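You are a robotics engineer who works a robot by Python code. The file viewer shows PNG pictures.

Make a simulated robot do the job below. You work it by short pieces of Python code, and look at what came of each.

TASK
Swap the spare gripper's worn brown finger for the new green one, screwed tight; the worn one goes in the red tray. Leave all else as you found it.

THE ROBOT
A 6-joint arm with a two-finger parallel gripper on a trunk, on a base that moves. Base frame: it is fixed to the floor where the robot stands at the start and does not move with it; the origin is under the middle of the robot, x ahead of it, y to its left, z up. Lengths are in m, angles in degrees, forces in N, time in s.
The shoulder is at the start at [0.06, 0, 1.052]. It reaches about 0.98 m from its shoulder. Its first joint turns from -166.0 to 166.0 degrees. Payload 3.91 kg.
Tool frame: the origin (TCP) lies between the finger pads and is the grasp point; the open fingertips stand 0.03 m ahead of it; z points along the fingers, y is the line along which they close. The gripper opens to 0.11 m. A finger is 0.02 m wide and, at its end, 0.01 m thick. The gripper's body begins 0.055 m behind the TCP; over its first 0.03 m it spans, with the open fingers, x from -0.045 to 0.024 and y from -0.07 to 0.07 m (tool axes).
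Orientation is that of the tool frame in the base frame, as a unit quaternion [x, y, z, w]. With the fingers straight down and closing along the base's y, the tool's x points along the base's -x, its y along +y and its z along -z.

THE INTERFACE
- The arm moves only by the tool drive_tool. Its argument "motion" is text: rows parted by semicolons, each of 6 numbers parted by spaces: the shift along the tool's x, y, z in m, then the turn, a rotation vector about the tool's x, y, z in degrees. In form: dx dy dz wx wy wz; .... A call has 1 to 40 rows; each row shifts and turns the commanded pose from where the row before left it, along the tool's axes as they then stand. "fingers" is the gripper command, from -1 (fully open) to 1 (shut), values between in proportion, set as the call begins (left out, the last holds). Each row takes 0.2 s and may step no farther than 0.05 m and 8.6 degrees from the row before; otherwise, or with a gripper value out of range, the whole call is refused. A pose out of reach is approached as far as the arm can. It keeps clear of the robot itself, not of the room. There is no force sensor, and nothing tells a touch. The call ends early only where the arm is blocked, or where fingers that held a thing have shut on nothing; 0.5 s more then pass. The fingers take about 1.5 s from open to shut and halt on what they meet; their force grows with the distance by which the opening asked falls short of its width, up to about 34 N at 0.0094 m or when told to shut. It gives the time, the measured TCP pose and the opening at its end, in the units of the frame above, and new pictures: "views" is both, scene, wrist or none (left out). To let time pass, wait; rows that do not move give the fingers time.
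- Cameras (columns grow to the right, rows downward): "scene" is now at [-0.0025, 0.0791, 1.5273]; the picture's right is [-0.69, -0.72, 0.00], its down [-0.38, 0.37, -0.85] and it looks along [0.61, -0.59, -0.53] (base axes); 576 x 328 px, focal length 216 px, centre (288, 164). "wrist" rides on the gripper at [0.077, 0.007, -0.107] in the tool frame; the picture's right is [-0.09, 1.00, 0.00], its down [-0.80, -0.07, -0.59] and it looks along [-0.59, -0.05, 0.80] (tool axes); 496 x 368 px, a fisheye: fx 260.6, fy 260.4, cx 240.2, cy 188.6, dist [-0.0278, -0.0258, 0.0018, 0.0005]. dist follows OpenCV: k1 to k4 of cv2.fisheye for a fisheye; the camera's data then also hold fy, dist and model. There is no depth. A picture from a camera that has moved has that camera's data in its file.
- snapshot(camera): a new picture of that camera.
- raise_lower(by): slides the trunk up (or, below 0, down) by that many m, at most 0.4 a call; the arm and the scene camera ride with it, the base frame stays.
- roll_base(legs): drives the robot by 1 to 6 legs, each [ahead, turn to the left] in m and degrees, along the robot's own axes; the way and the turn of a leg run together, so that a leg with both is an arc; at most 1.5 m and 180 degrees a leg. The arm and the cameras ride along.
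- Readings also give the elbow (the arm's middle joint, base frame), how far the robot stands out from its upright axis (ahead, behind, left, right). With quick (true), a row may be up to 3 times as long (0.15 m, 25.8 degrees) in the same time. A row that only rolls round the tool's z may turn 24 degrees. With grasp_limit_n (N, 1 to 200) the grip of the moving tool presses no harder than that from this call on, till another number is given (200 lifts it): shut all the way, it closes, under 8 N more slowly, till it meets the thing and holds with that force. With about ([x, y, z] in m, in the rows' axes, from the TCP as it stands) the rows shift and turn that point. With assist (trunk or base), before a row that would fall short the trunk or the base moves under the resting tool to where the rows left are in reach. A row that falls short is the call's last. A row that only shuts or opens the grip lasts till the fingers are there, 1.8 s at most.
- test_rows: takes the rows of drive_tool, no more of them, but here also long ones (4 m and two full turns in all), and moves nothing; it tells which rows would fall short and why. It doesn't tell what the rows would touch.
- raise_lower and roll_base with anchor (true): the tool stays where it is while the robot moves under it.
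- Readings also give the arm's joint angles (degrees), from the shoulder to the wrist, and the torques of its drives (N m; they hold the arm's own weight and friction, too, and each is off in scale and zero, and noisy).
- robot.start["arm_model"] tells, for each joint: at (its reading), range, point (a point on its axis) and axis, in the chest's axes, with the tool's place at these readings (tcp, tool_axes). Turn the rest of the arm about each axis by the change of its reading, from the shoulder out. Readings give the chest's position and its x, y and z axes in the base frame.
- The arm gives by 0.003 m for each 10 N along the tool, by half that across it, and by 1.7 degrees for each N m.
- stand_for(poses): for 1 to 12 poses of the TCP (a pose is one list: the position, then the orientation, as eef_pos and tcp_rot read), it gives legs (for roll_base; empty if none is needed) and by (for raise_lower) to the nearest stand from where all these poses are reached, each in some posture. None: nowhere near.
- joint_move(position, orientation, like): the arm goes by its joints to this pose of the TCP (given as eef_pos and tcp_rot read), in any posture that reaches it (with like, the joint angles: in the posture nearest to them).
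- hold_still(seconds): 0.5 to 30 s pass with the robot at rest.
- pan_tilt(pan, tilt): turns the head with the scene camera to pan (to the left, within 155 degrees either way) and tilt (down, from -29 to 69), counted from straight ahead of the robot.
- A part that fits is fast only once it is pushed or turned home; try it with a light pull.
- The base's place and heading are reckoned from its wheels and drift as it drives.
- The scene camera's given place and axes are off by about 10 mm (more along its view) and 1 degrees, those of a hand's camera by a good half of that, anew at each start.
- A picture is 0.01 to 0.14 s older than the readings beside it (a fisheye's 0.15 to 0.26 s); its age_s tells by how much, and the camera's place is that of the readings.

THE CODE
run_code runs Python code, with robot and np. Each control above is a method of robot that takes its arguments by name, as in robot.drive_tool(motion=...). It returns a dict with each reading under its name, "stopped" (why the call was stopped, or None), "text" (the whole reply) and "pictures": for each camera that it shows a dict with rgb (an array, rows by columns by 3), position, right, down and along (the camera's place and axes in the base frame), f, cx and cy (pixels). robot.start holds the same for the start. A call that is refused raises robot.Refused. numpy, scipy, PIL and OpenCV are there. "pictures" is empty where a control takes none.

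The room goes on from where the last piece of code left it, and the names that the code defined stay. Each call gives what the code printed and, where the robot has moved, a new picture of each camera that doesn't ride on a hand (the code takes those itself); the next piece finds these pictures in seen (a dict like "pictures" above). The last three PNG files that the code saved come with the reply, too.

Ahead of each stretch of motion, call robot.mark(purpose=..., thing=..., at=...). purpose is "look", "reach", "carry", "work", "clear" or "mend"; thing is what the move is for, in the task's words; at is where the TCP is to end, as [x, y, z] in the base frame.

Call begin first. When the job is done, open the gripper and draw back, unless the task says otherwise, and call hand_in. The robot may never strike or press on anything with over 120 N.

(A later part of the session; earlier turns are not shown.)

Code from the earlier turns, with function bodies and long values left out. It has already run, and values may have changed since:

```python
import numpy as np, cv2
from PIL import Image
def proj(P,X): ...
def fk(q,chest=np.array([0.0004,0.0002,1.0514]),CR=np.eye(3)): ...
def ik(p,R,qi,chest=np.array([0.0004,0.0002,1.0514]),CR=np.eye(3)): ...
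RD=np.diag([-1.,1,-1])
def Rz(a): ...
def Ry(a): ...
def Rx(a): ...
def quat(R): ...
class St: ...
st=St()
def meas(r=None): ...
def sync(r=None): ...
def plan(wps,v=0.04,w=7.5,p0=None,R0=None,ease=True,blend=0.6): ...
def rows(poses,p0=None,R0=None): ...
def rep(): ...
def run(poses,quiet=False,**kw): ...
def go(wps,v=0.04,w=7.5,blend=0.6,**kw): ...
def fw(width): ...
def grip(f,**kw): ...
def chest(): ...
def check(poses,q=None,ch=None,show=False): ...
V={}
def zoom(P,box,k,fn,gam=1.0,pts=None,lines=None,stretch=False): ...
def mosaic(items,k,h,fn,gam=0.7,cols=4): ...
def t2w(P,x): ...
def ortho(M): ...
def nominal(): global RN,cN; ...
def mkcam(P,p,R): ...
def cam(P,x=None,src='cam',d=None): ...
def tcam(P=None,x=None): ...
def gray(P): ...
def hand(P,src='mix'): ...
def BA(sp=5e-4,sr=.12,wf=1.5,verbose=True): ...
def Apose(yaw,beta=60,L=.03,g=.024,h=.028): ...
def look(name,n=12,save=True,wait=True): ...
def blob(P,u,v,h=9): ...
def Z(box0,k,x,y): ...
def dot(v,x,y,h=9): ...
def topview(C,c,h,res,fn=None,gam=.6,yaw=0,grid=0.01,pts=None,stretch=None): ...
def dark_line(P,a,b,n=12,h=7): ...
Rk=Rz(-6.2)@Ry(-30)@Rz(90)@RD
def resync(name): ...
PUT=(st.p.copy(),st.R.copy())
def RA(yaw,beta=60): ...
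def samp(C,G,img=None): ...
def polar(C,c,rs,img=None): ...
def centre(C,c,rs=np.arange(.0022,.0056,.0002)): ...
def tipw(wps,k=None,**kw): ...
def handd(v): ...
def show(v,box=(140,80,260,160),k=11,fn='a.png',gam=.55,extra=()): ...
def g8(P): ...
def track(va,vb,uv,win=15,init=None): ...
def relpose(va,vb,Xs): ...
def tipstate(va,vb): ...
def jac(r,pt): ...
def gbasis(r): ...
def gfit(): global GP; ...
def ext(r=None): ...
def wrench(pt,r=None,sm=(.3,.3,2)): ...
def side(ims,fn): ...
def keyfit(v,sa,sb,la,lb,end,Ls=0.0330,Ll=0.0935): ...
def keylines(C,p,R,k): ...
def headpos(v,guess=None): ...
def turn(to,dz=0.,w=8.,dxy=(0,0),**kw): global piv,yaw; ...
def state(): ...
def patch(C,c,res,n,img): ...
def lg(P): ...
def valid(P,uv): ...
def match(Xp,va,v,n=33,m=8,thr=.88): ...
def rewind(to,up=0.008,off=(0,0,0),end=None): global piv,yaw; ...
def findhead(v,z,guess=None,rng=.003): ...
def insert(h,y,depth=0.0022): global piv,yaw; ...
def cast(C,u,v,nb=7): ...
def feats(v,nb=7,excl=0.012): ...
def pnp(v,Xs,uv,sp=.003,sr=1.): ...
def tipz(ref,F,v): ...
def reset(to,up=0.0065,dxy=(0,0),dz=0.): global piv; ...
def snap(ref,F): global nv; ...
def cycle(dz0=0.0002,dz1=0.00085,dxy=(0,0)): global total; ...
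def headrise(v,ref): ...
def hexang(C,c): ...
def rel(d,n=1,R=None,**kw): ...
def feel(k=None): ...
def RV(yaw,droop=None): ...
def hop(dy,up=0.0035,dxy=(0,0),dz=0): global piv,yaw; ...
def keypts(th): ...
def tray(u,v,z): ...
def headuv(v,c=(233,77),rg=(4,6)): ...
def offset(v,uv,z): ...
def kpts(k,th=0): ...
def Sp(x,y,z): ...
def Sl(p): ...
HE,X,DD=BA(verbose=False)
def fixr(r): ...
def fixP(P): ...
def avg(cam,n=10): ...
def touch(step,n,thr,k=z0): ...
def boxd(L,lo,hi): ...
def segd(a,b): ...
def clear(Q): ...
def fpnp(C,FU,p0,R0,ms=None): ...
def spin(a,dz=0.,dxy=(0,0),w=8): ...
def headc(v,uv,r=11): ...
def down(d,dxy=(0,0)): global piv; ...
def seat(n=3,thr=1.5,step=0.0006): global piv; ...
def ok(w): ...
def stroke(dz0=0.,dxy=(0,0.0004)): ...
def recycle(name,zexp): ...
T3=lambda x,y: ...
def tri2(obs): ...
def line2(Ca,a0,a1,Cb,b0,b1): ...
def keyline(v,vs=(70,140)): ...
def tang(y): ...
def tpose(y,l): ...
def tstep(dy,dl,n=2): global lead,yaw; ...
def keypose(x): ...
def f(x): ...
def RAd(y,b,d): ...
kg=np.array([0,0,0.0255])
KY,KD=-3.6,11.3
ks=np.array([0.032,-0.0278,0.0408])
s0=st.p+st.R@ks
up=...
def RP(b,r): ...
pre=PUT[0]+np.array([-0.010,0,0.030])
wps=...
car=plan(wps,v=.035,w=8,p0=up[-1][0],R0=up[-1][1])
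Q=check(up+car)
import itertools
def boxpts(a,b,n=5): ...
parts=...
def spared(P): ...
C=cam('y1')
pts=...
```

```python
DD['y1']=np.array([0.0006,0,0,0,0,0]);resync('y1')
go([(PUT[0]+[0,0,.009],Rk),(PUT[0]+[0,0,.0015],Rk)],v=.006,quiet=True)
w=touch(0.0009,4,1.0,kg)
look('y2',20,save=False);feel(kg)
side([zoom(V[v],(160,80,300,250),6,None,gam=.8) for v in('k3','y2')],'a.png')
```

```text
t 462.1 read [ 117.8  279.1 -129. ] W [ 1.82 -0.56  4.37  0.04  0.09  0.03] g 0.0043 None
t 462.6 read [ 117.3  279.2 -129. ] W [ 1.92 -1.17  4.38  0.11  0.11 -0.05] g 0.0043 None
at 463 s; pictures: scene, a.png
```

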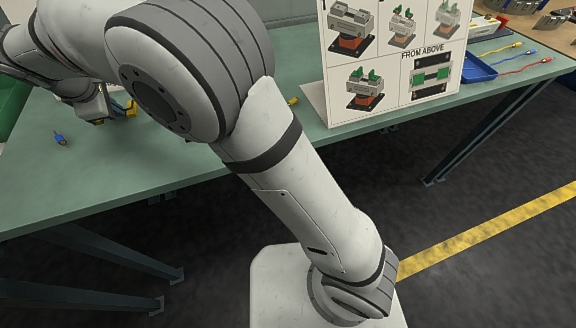

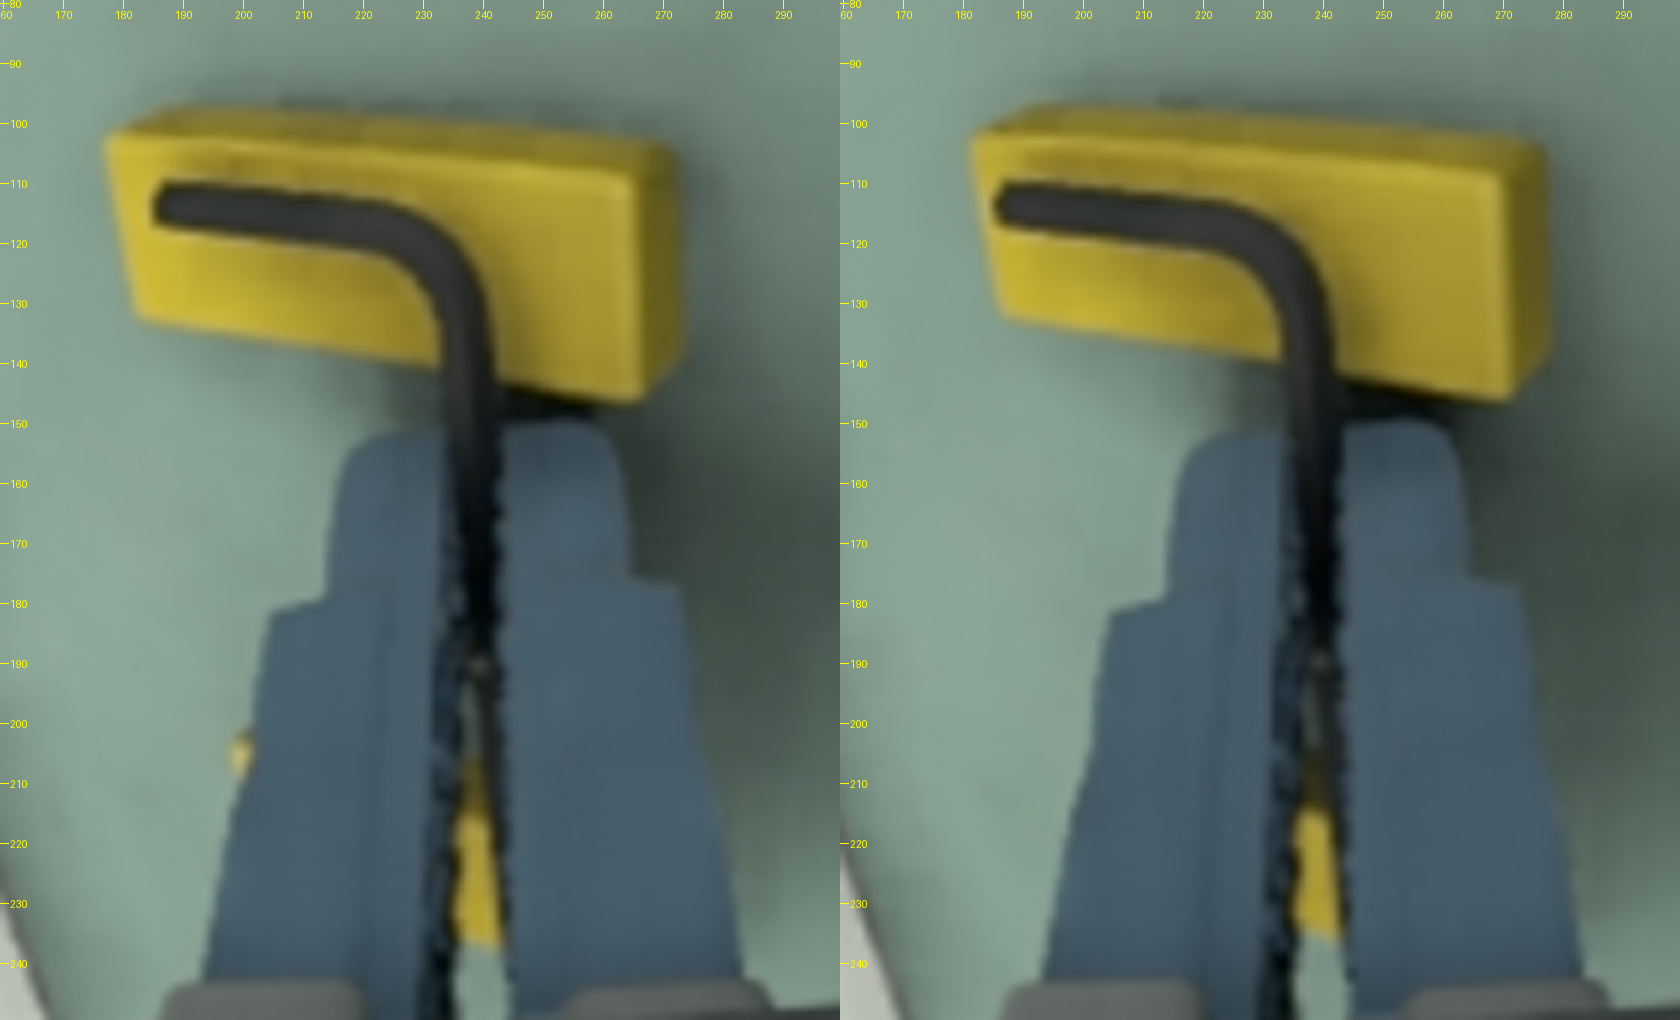

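```python
end=np.array([0.56,0.15,1.10])
robot.mark(purpose='clear',thing='hex key',at=list(end))
run([(st.p+[0,0,0.0012],st.R)],fingers=fw(0.0125),quiet=True);print(st.r['gripper_width'])
if st.r['gripper_width']<0.011: grip(fw(0.0125),quiet=True)
feel(kg)
p0=st.p.copy();ps=plan([(p0-0.02*Rk[:,2],Rk),(p0-0.15*Rk[:,2]+[0,0.005,0],Rk),(end,Rk)],v=.03,blend=.4)
ps=[(p0-0.004*Rk[:,2],Rk)]+ps
Q=check(ps);print(robot.test_rows(motion=rows(ps))['text'],[round(spared(p+parts['cam']@R.T),3) for p,R in ps])
run(ps[:3],quiet=True);run(ps[3:],fingers=-1)
look('y3',30);S=avg('scene',20);Image.fromarray(S['rgb']).resize((1728,984),Image.BICUBIC).save('a.png')
```

```text
0.0122
t 463.3 read [ 118.4  279.2 -131. ] W [-0.27 -1.35  0.99  0.19 -0.15  0.07] g 0.0122 None
ik err 0.0000 margin [ 99.  90.  99.  67. 138.  39. 133.] last [-65.   6.   0.  79. -23.  76. -39.] maxstep 3.2
every row is in reach [np.float64(0.024), np.float64(0.024), np.float64(0.031), np.float64(0.04), np.float64(0.057), np.float64(0.08), np.float64(0.103), np.float64(0.123), np.float64(0.139), np.float64(0.156), np.float64(0.176), np.float64(0.187)]
t 466.6 p [0.5622 0.1484 1.0996] err mm [ 2.2 -1.6 -0.4] rot [ 0.16 -0.13  0.41] w 0.11 stop None
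   q [-64.4, 5.6, 0.0, 79.3, -22.9, 75.4, -39.1] tq [-0.09, -12.08, 0.12, -8.78, -0.48, -0.33, 0.08] chest [ 0.0804 -0.1212  0.812 ]
at 467 s; pictures: scene, w.png, a.png
```

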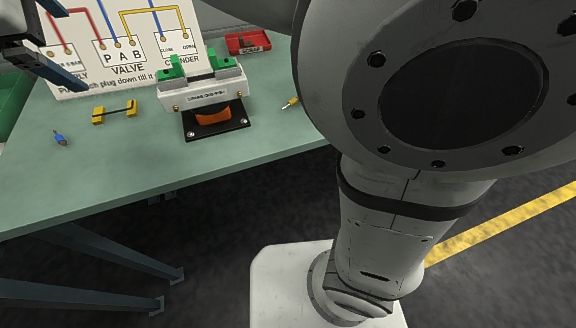

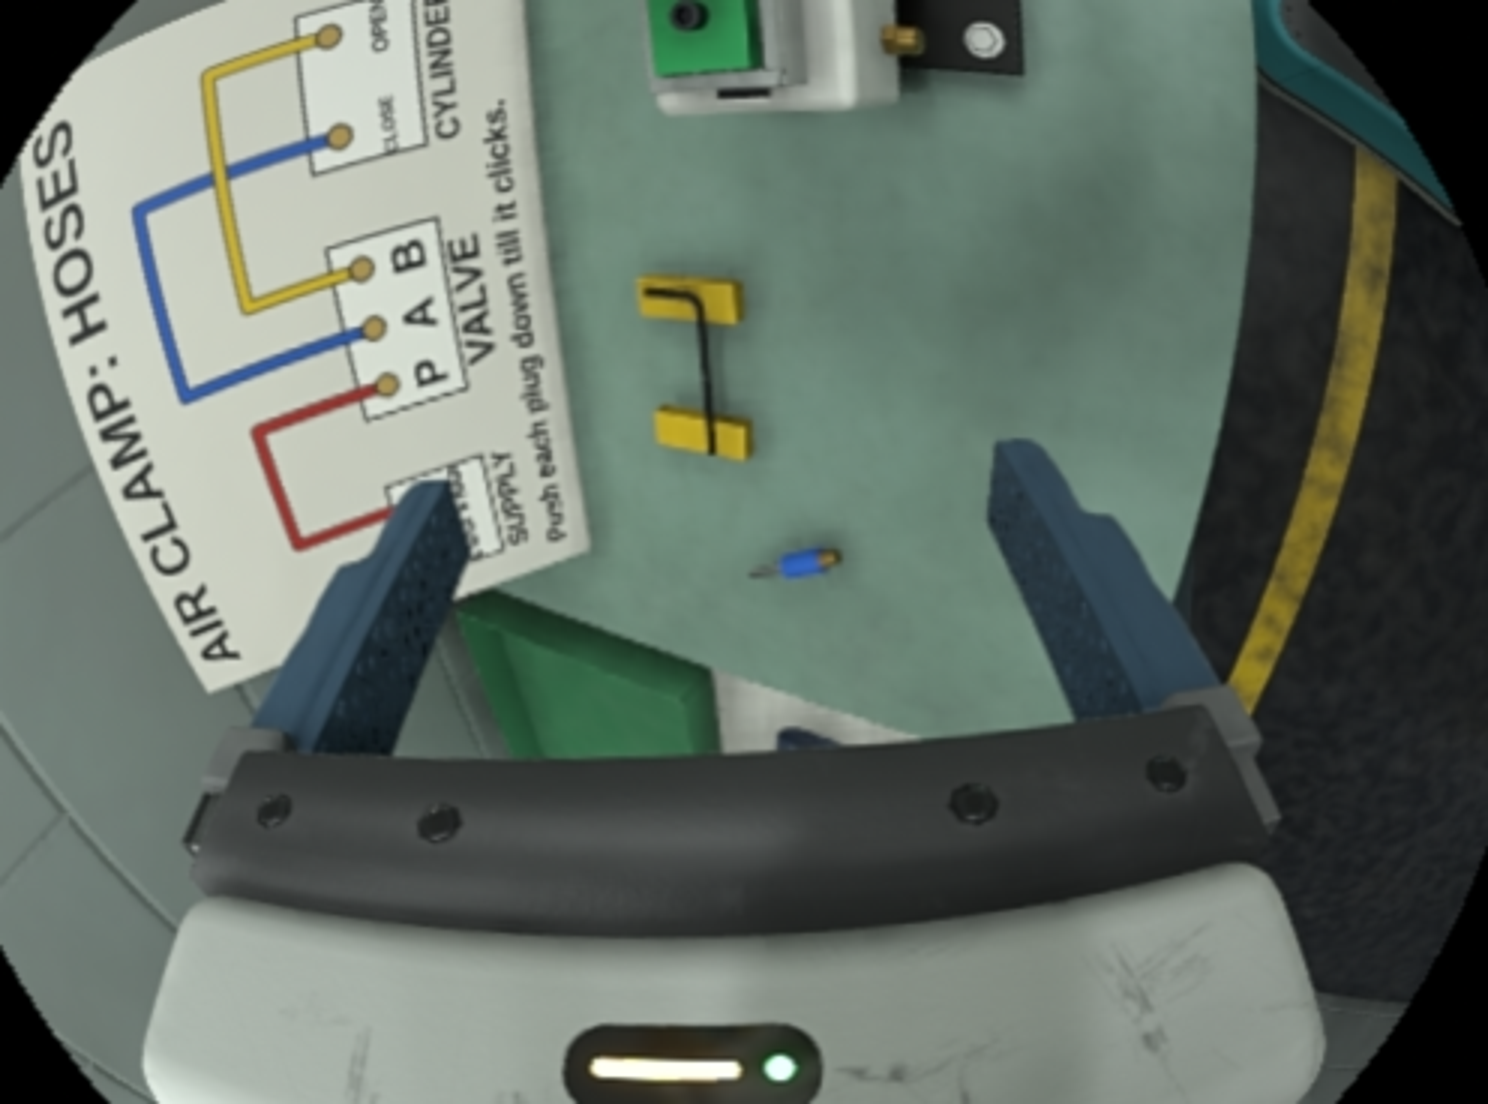

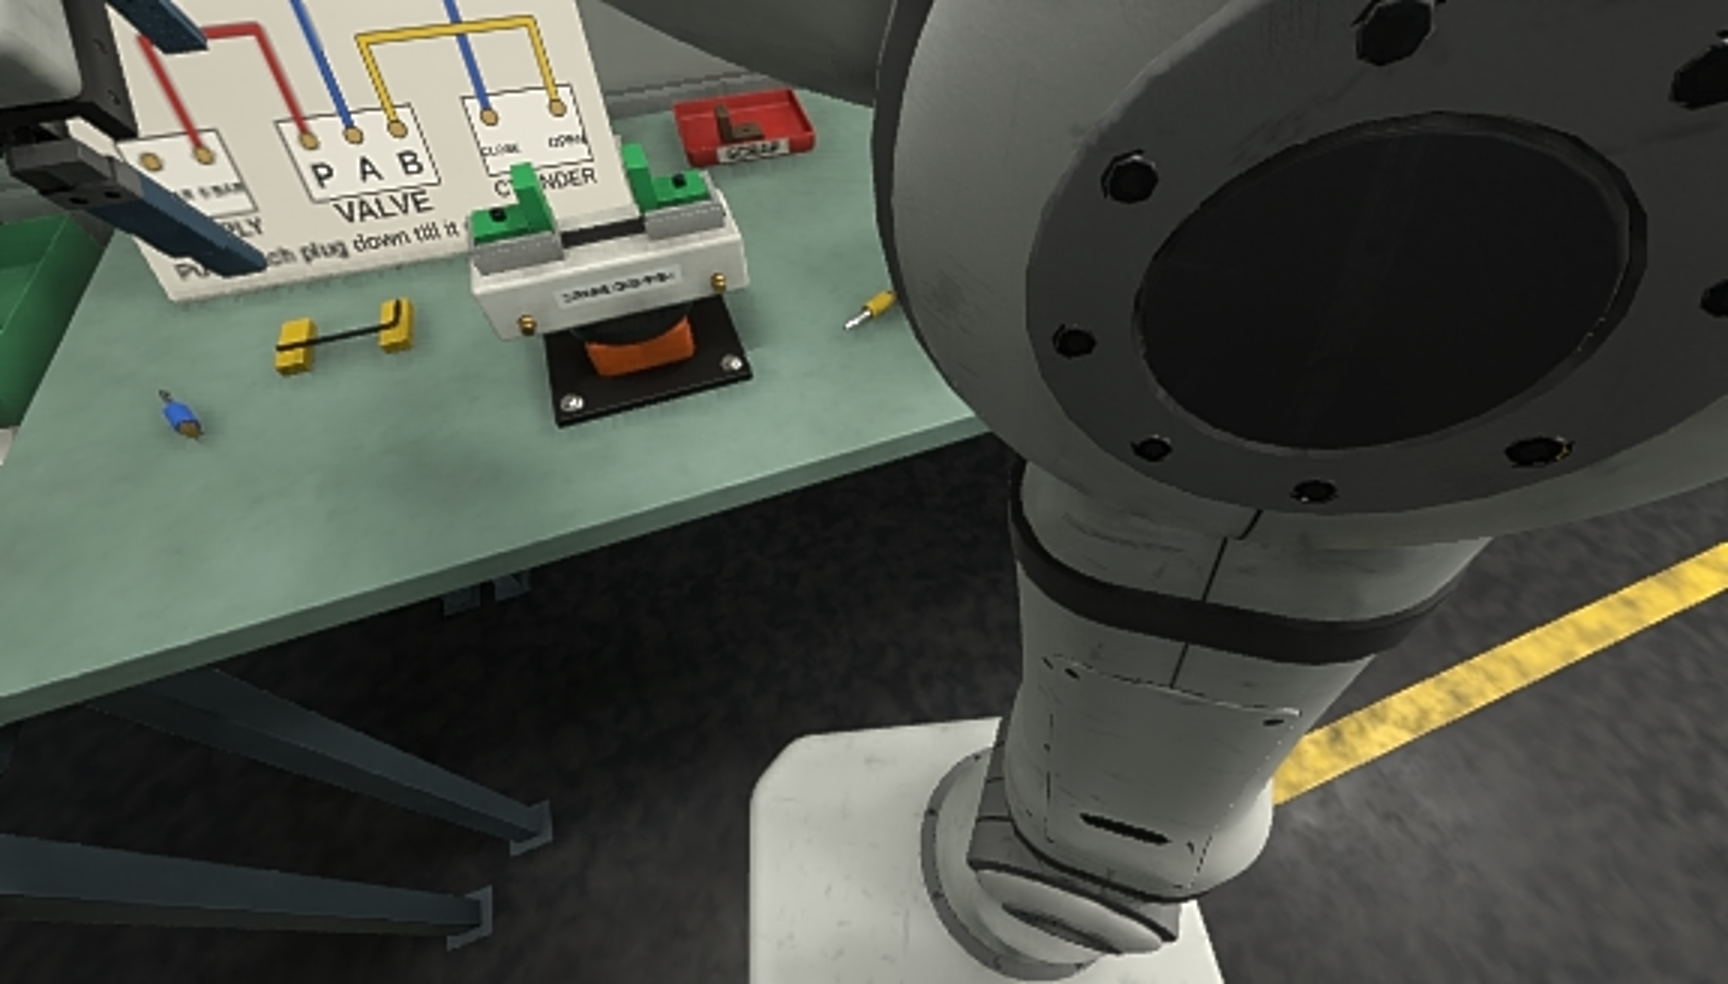

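Request:
hand_in()

```text
Handed in.
```

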